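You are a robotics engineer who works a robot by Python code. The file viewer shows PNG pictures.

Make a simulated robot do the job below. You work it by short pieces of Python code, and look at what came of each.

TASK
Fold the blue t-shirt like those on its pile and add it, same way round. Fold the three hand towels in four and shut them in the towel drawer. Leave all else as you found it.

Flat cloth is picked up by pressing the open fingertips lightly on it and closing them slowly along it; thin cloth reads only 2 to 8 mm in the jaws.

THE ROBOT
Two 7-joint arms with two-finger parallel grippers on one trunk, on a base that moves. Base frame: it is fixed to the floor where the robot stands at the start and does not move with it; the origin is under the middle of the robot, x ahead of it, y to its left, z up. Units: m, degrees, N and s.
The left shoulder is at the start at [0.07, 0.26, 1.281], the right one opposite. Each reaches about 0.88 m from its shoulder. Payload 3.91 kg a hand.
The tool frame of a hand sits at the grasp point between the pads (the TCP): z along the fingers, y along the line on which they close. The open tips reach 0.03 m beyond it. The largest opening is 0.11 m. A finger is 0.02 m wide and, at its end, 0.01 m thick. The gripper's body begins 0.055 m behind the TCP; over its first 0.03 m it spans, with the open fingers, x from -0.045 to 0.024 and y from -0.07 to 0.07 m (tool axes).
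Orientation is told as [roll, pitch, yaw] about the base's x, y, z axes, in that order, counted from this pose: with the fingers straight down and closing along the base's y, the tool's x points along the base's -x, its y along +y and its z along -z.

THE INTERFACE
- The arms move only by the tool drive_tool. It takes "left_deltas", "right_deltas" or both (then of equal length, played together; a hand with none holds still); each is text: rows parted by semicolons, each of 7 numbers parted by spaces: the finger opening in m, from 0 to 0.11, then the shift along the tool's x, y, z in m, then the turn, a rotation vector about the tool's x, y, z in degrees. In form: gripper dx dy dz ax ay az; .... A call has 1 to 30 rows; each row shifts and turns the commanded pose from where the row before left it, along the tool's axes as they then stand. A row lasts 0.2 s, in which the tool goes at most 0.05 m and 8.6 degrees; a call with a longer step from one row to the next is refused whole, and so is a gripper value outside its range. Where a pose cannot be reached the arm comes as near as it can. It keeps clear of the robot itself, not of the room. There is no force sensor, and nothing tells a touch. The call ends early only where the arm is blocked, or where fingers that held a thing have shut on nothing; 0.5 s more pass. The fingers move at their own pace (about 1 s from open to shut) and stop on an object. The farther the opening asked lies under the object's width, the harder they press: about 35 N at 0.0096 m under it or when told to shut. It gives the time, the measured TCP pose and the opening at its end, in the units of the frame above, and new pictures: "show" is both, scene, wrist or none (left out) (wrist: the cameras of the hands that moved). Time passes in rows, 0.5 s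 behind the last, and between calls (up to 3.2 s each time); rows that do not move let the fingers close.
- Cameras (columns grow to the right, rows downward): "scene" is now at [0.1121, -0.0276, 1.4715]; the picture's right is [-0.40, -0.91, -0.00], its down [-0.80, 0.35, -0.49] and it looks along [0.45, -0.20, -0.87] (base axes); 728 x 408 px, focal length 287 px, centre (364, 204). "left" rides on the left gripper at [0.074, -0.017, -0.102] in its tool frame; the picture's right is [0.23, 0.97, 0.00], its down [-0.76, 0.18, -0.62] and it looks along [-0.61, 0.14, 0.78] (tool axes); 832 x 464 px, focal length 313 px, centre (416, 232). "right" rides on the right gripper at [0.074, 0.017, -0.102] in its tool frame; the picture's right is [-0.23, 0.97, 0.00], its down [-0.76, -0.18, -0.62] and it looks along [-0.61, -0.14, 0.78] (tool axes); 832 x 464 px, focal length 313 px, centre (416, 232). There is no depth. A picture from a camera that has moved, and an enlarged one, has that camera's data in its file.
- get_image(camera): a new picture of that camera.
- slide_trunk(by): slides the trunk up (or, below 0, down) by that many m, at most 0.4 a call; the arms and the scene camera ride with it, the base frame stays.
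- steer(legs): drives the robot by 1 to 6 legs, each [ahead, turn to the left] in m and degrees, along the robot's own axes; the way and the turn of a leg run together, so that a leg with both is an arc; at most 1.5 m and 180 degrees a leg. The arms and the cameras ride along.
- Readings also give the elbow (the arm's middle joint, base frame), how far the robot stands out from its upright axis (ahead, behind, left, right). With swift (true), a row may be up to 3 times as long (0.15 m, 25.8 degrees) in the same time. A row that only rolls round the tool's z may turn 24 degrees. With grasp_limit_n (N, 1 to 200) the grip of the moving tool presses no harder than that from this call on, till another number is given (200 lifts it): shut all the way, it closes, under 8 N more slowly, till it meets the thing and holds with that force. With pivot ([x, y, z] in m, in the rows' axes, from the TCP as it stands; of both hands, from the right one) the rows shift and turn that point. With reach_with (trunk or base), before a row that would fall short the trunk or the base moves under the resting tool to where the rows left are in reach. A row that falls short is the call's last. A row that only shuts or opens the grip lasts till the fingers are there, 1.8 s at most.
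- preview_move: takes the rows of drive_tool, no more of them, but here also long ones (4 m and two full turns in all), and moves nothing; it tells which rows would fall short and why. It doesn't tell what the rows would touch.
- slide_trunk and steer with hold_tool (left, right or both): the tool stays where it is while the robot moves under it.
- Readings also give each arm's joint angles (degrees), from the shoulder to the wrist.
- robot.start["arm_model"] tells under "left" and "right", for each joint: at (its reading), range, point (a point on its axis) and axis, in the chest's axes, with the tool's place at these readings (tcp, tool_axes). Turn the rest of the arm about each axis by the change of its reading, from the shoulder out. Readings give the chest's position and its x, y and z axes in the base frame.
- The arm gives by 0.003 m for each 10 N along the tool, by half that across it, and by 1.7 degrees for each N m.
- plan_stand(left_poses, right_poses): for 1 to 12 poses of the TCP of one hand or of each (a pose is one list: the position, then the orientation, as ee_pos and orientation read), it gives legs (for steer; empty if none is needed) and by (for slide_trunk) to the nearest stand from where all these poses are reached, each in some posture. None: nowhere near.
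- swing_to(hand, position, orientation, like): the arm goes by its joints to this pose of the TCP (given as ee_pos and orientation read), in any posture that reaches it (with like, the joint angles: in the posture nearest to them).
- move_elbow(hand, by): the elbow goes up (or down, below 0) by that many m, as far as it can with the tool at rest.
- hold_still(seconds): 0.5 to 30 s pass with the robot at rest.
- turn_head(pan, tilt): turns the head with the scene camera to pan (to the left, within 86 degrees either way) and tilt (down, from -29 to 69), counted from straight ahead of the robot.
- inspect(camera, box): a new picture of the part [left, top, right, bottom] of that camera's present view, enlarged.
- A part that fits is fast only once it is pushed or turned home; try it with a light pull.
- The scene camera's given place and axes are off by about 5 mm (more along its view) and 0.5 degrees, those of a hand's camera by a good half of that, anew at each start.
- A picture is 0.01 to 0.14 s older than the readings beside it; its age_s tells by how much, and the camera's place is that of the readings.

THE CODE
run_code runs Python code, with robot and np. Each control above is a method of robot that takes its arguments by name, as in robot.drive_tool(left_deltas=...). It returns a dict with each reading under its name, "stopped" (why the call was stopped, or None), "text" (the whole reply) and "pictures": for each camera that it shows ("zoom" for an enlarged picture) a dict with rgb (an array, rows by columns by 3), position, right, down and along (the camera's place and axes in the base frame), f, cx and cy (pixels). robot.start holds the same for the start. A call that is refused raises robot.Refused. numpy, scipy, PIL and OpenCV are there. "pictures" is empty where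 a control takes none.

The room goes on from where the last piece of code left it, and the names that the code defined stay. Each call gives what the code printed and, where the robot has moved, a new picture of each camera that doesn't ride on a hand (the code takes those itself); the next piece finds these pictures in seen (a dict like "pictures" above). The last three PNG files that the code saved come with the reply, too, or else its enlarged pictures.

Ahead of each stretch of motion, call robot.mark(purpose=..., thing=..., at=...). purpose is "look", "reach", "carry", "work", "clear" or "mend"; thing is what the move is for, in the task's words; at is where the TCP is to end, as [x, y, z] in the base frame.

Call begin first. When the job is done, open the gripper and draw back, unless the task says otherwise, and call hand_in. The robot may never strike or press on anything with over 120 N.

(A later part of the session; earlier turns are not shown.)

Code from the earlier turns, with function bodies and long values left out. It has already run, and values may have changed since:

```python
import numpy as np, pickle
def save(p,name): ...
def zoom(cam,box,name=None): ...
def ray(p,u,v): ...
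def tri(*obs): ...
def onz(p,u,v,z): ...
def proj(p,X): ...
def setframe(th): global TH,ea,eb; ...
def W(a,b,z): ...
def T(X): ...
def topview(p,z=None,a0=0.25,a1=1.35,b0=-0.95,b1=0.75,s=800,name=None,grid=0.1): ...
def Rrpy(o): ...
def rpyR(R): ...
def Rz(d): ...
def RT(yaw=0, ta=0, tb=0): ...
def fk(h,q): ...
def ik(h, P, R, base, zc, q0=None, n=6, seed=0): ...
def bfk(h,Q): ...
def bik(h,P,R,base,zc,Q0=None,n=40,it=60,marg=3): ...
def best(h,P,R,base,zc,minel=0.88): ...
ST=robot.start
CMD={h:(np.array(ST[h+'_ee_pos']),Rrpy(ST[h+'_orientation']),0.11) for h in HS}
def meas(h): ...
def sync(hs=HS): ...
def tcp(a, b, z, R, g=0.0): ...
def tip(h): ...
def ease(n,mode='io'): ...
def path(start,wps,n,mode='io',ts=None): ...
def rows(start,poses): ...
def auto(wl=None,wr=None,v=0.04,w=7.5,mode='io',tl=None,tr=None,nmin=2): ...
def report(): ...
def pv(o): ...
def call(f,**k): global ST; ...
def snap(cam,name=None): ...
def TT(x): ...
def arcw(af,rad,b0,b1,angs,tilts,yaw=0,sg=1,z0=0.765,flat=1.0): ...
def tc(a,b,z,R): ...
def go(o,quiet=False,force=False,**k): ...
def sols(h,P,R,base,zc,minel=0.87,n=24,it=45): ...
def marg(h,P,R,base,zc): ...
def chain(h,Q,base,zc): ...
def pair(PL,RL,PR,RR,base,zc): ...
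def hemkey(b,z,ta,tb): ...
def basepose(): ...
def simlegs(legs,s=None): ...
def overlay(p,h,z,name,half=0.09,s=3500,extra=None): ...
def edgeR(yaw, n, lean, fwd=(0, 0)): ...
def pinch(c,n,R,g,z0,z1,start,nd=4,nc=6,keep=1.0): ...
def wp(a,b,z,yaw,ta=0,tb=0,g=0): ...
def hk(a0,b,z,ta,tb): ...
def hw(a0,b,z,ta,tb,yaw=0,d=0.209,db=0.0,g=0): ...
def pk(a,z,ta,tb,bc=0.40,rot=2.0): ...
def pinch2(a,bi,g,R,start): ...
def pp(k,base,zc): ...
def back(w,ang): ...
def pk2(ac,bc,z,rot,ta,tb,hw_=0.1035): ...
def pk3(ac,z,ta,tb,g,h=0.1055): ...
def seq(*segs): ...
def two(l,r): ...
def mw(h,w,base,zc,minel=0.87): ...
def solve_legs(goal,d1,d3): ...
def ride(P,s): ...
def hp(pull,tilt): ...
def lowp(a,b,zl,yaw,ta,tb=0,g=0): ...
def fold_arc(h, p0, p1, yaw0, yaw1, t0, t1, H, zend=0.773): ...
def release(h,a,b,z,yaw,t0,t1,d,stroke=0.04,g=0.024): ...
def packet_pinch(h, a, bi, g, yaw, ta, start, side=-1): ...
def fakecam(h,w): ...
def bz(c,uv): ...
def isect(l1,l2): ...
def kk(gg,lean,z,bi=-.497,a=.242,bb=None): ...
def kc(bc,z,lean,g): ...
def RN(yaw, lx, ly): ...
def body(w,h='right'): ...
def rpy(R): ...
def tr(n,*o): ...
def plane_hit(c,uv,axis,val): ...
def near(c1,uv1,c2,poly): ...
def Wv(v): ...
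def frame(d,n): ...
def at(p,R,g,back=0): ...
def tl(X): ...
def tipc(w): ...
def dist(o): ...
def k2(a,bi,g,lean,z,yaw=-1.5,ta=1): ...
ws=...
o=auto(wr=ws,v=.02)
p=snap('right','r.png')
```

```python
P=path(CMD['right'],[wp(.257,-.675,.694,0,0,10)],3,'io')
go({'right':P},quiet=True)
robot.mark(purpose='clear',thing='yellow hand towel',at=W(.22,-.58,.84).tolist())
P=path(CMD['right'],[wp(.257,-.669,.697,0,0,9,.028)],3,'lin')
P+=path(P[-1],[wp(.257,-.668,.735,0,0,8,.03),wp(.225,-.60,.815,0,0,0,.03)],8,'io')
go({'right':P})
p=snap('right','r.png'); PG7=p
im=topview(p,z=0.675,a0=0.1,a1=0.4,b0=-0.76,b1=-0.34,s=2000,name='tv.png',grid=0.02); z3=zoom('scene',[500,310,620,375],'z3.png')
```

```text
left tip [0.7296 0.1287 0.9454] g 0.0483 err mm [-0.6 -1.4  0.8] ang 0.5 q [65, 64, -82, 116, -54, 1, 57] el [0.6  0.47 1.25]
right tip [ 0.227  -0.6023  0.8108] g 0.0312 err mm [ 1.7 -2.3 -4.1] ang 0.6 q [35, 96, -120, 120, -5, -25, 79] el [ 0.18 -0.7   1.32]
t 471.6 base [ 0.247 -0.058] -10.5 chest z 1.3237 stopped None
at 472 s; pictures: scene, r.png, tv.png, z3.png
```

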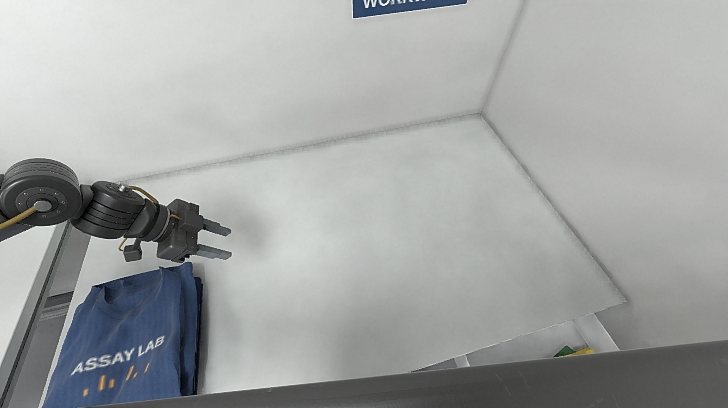

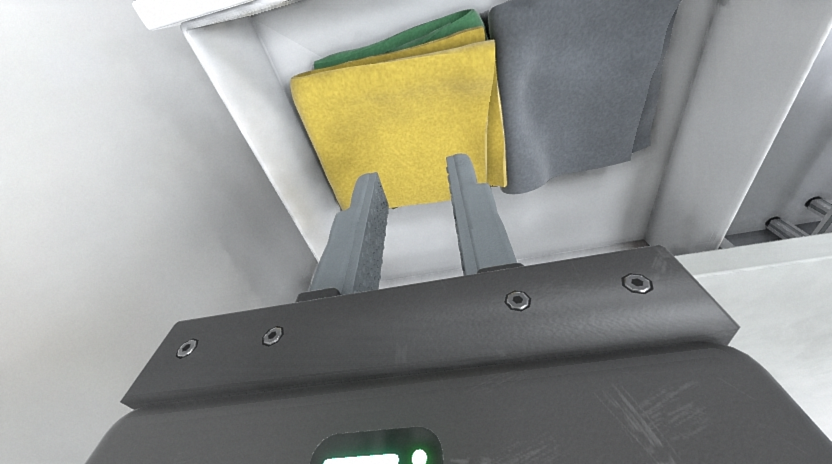

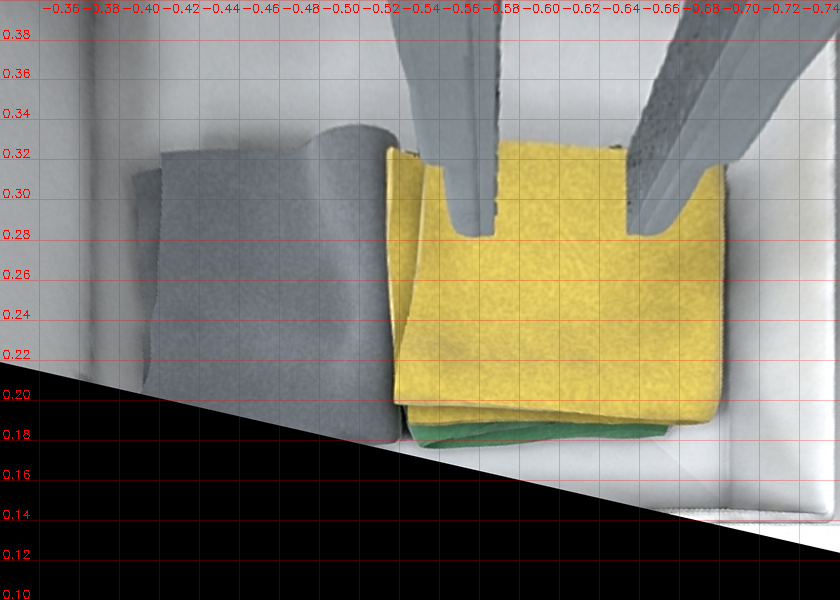

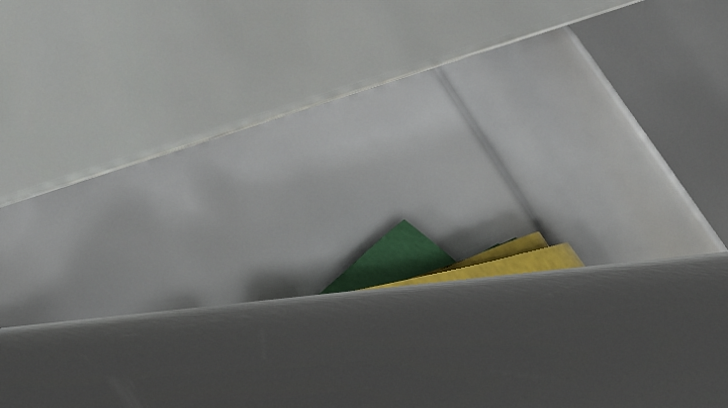

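```python
z1=zoom('right',[275,0,525,130],'z1.png'); z2=zoom('right',[440,120,540,210],'z2.png')
for uv in [(568,243),(540,232),(404,219)]:
    print(uv,[plane_hit(z3,uv,1,b).round(3) for b in (-.65,-.68,-.70)])
print([np.round(tipc(hp(pl,t)),3) for pl,t in [(.265,33),(.245,37),(.1,42),(0,43)]])
```

```text
(568, 243) [array([ 0.328, -0.65 ,  0.755]), array([ 0.326, -0.68 ,  0.714]), array([ 0.324, -0.7  ,  0.687])]
(540, 232) [array([ 0.334, -0.65 ,  0.744]), array([ 0.332, -0.68 ,  0.702]), array([ 0.331, -0.7  ,  0.675])]
(404, 219) [array([ 0.351, -0.65 ,  0.668]), array([ 0.35 , -0.68 ,  0.623]), array([ 0.349, -0.7  ,  0.592])]
[array([ 0.102, -0.54 ,  0.639]), array([ 0.123, -0.54 ,  0.64 ]), array([ 0.269, -0.54 ,  0.64 ]), array([ 0.369, -0.54 ,  0.64 ])]
at 472 s; pictures: z1.png, z2.png
```

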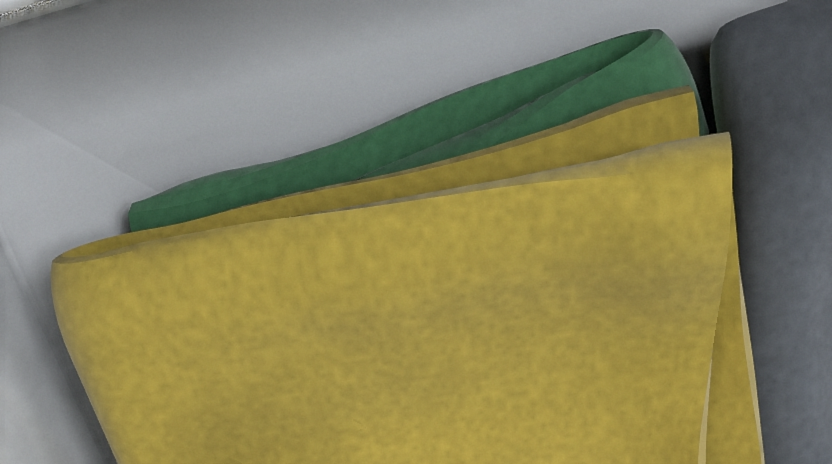

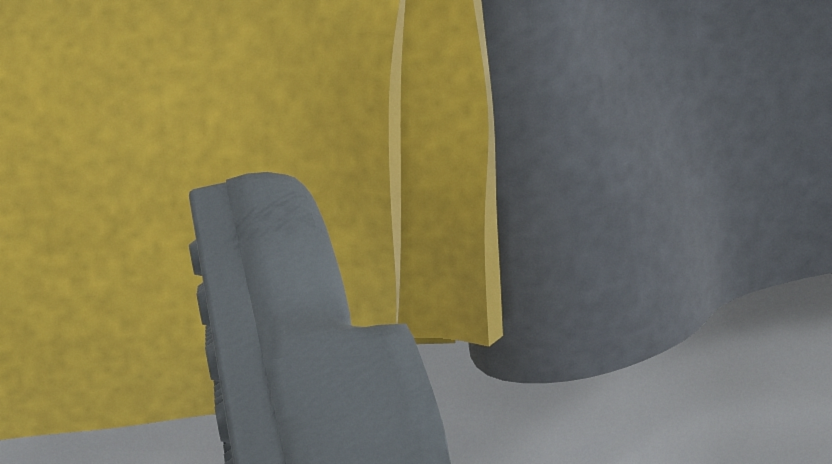

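```python
robot.mark(purpose='reach',thing='towel drawer',at=hp(.265,33)[0].tolist())
ws=[wp(.15,-.565,.825,45,5,0,.03),wp(.085,-.54,.79,90,15,0,.03)]
o=auto(wr=ws,v=.035,w=8.3)
S=dict(CMD); CMD['right']=o['right'][-1]
h0=hp(.265,33); o2=auto(wr=[wp(.078,-.54,.685,90,30,0,.03),(h0[0],h0[1],.03)],v=.03); CMD.update(S)
pv({'right':o['right']+o2['right']})
go(o)
p=snap('right','r.png'); PG8=p
```

```text
every row is in reach
left tip [0.7295 0.1287 0.9455] g 0.0483 err mm [-0.7 -1.4  0.9] ang 0.5 q [65, 64, -82, 116, -54, 1, 56] el [0.6  0.47 1.25]
right tip [ 0.0875 -0.5429  0.7849] g 0.0312 err mm [ 2.3 -3.  -5.1] ang 0.3 q [-17, 74, -121, 104, 67, -16, -32] el [ 0.15 -0.67  1.21]
t 474.9 base [ 0.247 -0.058] -10.5 chest z 1.324 stopped None
at 475 s; pictures: scene, r.png
```

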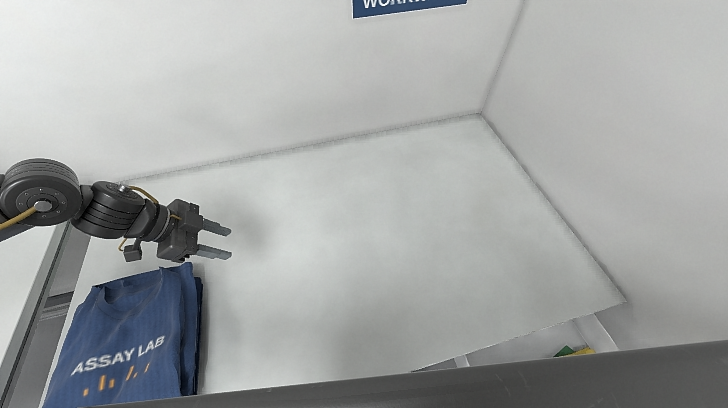

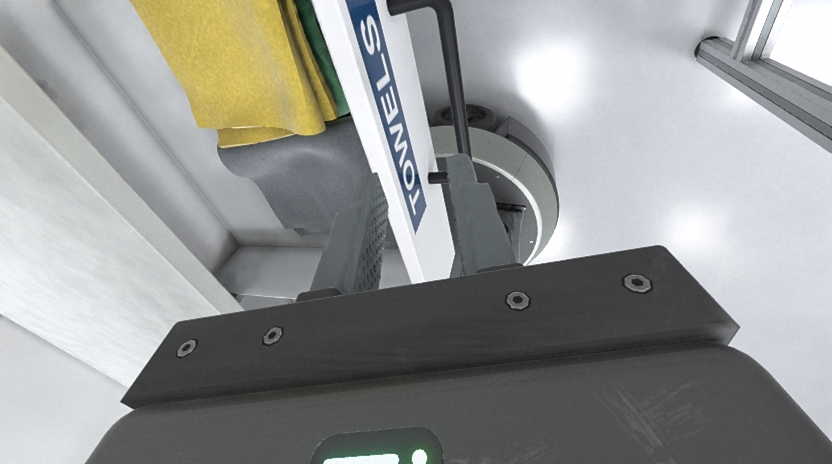

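```python
print('bar',[T(onz(p,*uv,.65)).round(4) for uv in [(446,30),(455,90),(462,145)]])
print('near corner',TT(tri((PG7,494,44),(p,322,132))),'far corner2',TT(tri((PG7,506,186),(p,219,147))))
z1=zoom('right',[120,0,380,180],'z1.png')
```

```text
bar [array([ 0.0902, -0.5866,  0.65  ]), array([ 0.0899, -0.5455,  0.65  ]), array([ 0.0907, -0.4989,  0.65  ])]
near corner (array([ 0.1991, -0.5392,  0.6845]), [0.0003, 0.0003]) far corner2 (array([ 0.3198, -0.537 ,  0.684 ]), [0.0007, 0.0007])
at 475 s; pictures: z1.png
```

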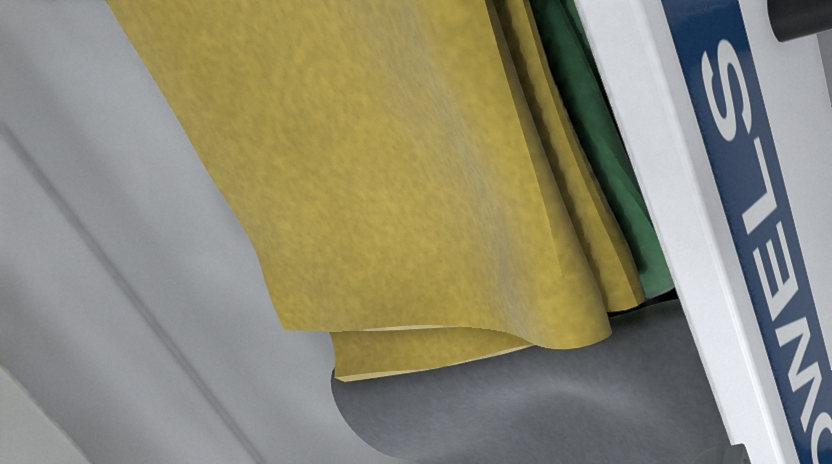

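```python
off=Wv((-.002,.002,.004))
def hq(pull,tilt,g=0): h=hp(pull,tilt); return (h[0]+off,h[1],g)
w1=wp(.071,-.538,.689,90,30,0,.03)
o=auto(wr=[w1,hq(.270,33,.03)],v=.028); go(o)
p=snap('right','r.png'); print(T(meas('right')[0]),T(hp(.270,33)[0]))
```

```text
left tip [0.7295 0.1289 0.9455] g 0.0483 err mm [-0.7 -1.2  0.9] ang 0.5 q [65, 64, -82, 116, -54, 1, 57] el [0.6  0.47 1.25]
right tip [ 0.0977 -0.5402  0.6386] g 0.0312 err mm [ 2.4 -2.3 -4.6] ang 0.6 q [-31, 44, -97, 45, 70, 1, -7] el [ 0.07 -0.54  1.08]
t 476.8 base [ 0.247 -0.058] -10.5 chest z 1.3237 stopped None
[ 0.08114909 -0.54033889  0.6637    ] [ 0.08074114 -0.54        0.6642574 ]
at 477 s; pictures: scene, r.png
```

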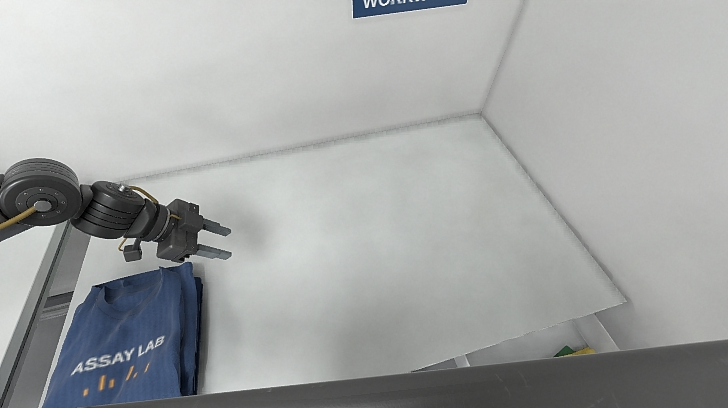

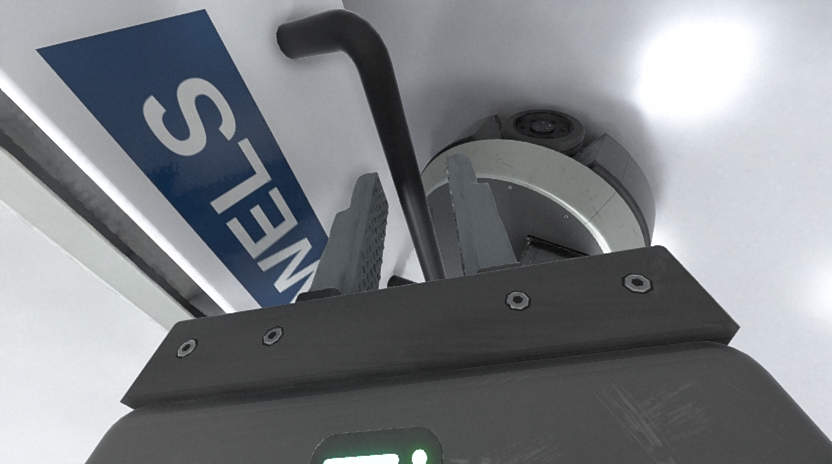

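```python
robot.mark(purpose='work',thing='towel drawer',at=hp(0,43)[0].tolist())
go({'right':[hq(.270,33,0)]},quiet=True); print(ST['right_grip_width'])
o=auto(wr=[hq(.245,37),hq(.16,42),hq(.08,43),hq(.004,43)],v=.02,tr=[0,.1,.41,.71,1]); print(len(o['right']))
go(o)
p=snap('right','r.png'); z3=zoom('scene',[400,290,640,390],'z3.png')
```

```text
0.0118
18
left tip [0.7297 0.1282 0.9456] g 0.0483 err mm [-0.5 -2.   1. ] ang 0.5 q [65, 64, -82, 116, -54, 1, 57] el [0.6  0.47 1.25]
right tip [ 0.3653 -0.5415  0.6405] g 0.0118 err mm [ 2.6 -3.6 -3.9] ang 0.4 q [-3, 54, -100, 75, 54, -9, -20] el [ 0.2  -0.61  1.08]
t 481.6 base [ 0.247 -0.058] -10.5 chest z 1.3238 stopped None
at 482 s; pictures: scene, r.png, z3.png
```

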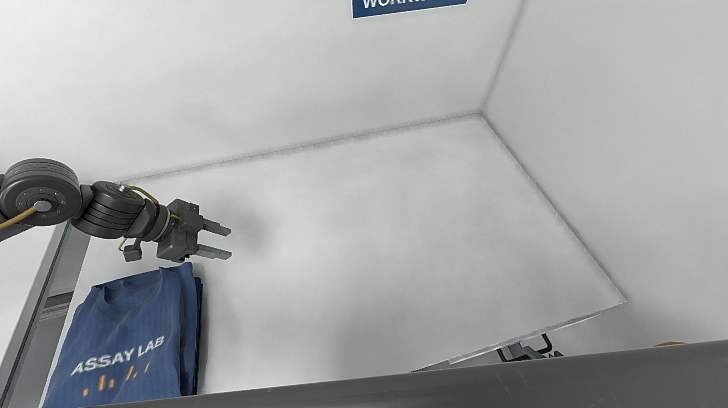

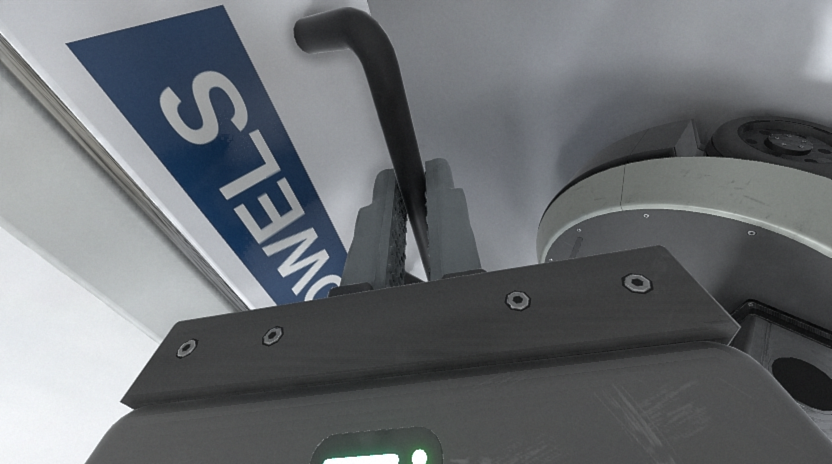

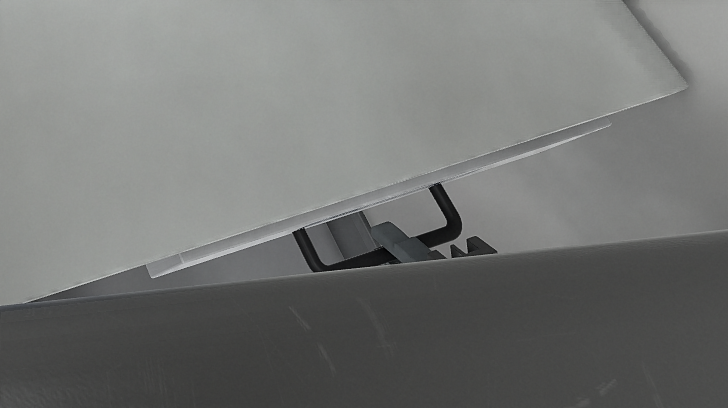

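```python
go({'right':path(CMD['right'],[hq(-.004,43)],3,'lin')})
p=snap('right','r.png'); z3=zoom('scene',[400,290,640,390],'z3.png')
```

```text
left tip [0.7295 0.1281 0.9458] g 0.0483 err mm [-0.7 -2.   1.2] ang 0.5 q [65, 64, -82, 116, -54, 1, 57] el [0.6  0.47 1.25]
right tip [ 0.3708 -0.5415  0.6405] g 0.0118 err mm [ 0.1 -3.6 -3.9] ang 0.4 q [-2, 55, -99, 75, 54, -9, -21] el [ 0.2  -0.61  1.08]
t 482.4 base [ 0.247 -0.058] -10.5 chest z 1.3238 stopped None
at 482 s; pictures: scene, r.png, z3.png
```

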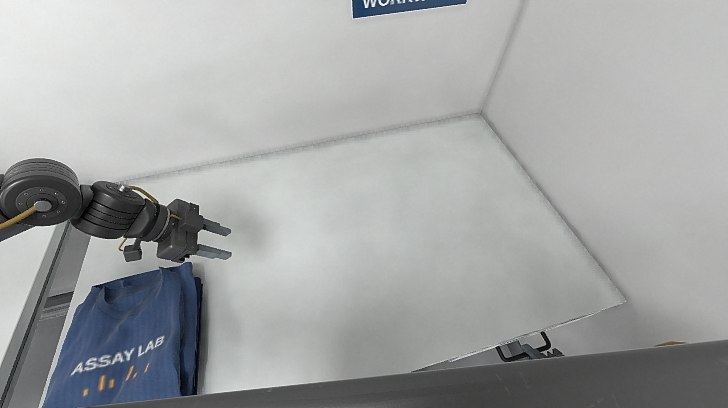

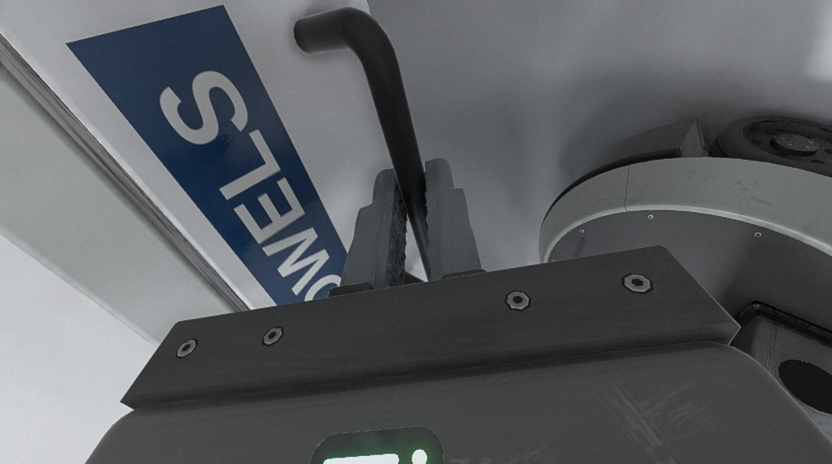

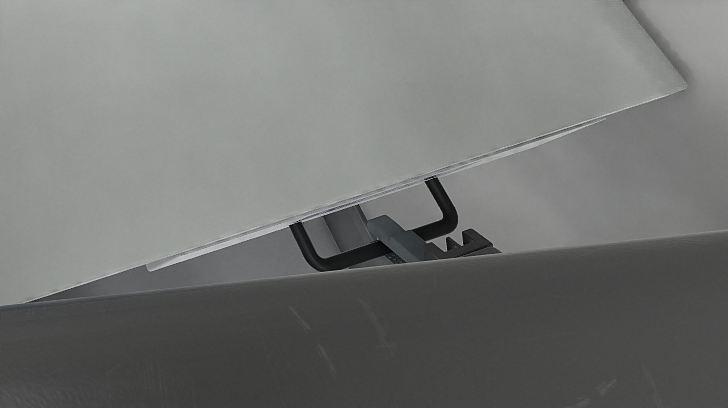

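```python
robot.mark(purpose='clear',thing='towel drawer',at=W(.27,-.53,.83).tolist())
P=path(CMD['right'],[hq(-.002,43,.032)],3,'lin')
S=dict(CMD); CMD['right']=P[-1]
o=auto(wr=[wp(.313,-.538,.703,90,43,0,.034),wp(.28,-.53,.81,85,35,0,.05)],v=.028); CMD.update(S)
go({'right':P+o['right']})
p=snap('right','r.png'); z3=zoom('scene',[400,290,640,390],'z3.png'); z2=zoom('scene',[30,245,230,408],'z2.png')
```

```text
left tip [0.7297 0.1288 0.9454] g 0.0483 err mm [-0.5 -1.3  0.8] ang 0.5 q [65, 64, -82, 116, -54, 1, 57] el [0.6  0.47 1.25]
right tip [ 0.2819 -0.5326  0.8055] g 0.0498 err mm [ 1.9 -2.7 -4.1] ang 0.1 q [-14, 78, -103, 116, 64, -14, -36] el [ 0.17 -0.68  1.22]
t 485.8 base [ 0.247 -0.058] -10.5 chest z 1.3238 stopped None
at 486 s; pictures: scene, r.png, z3.png, z2.png
```

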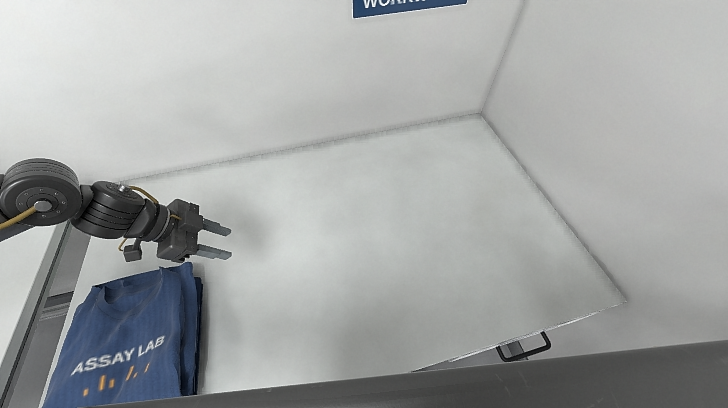

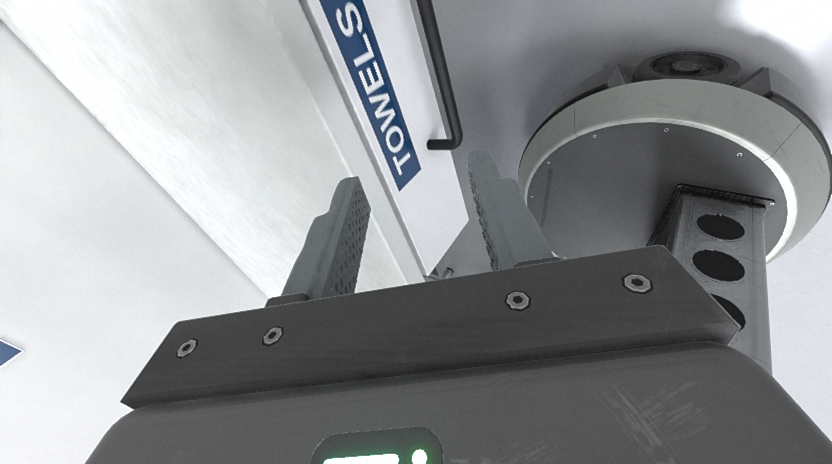

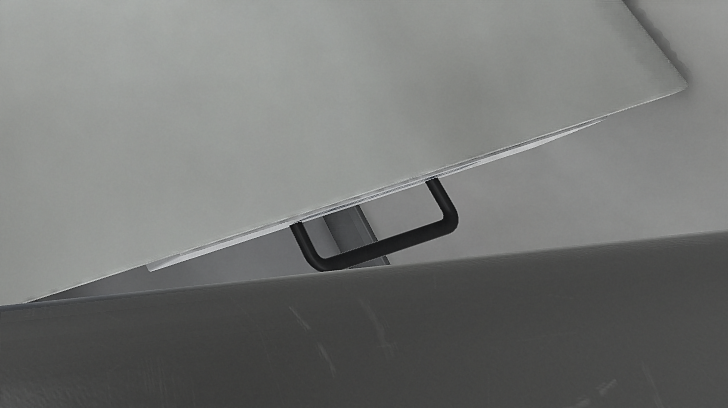

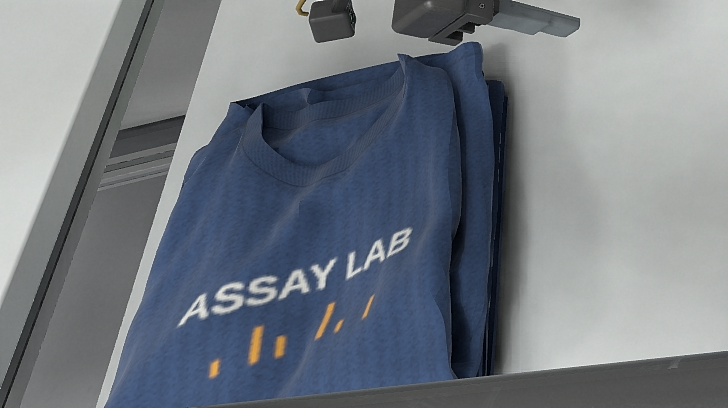

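Request:
hand_in()

```text
Handed in.
```

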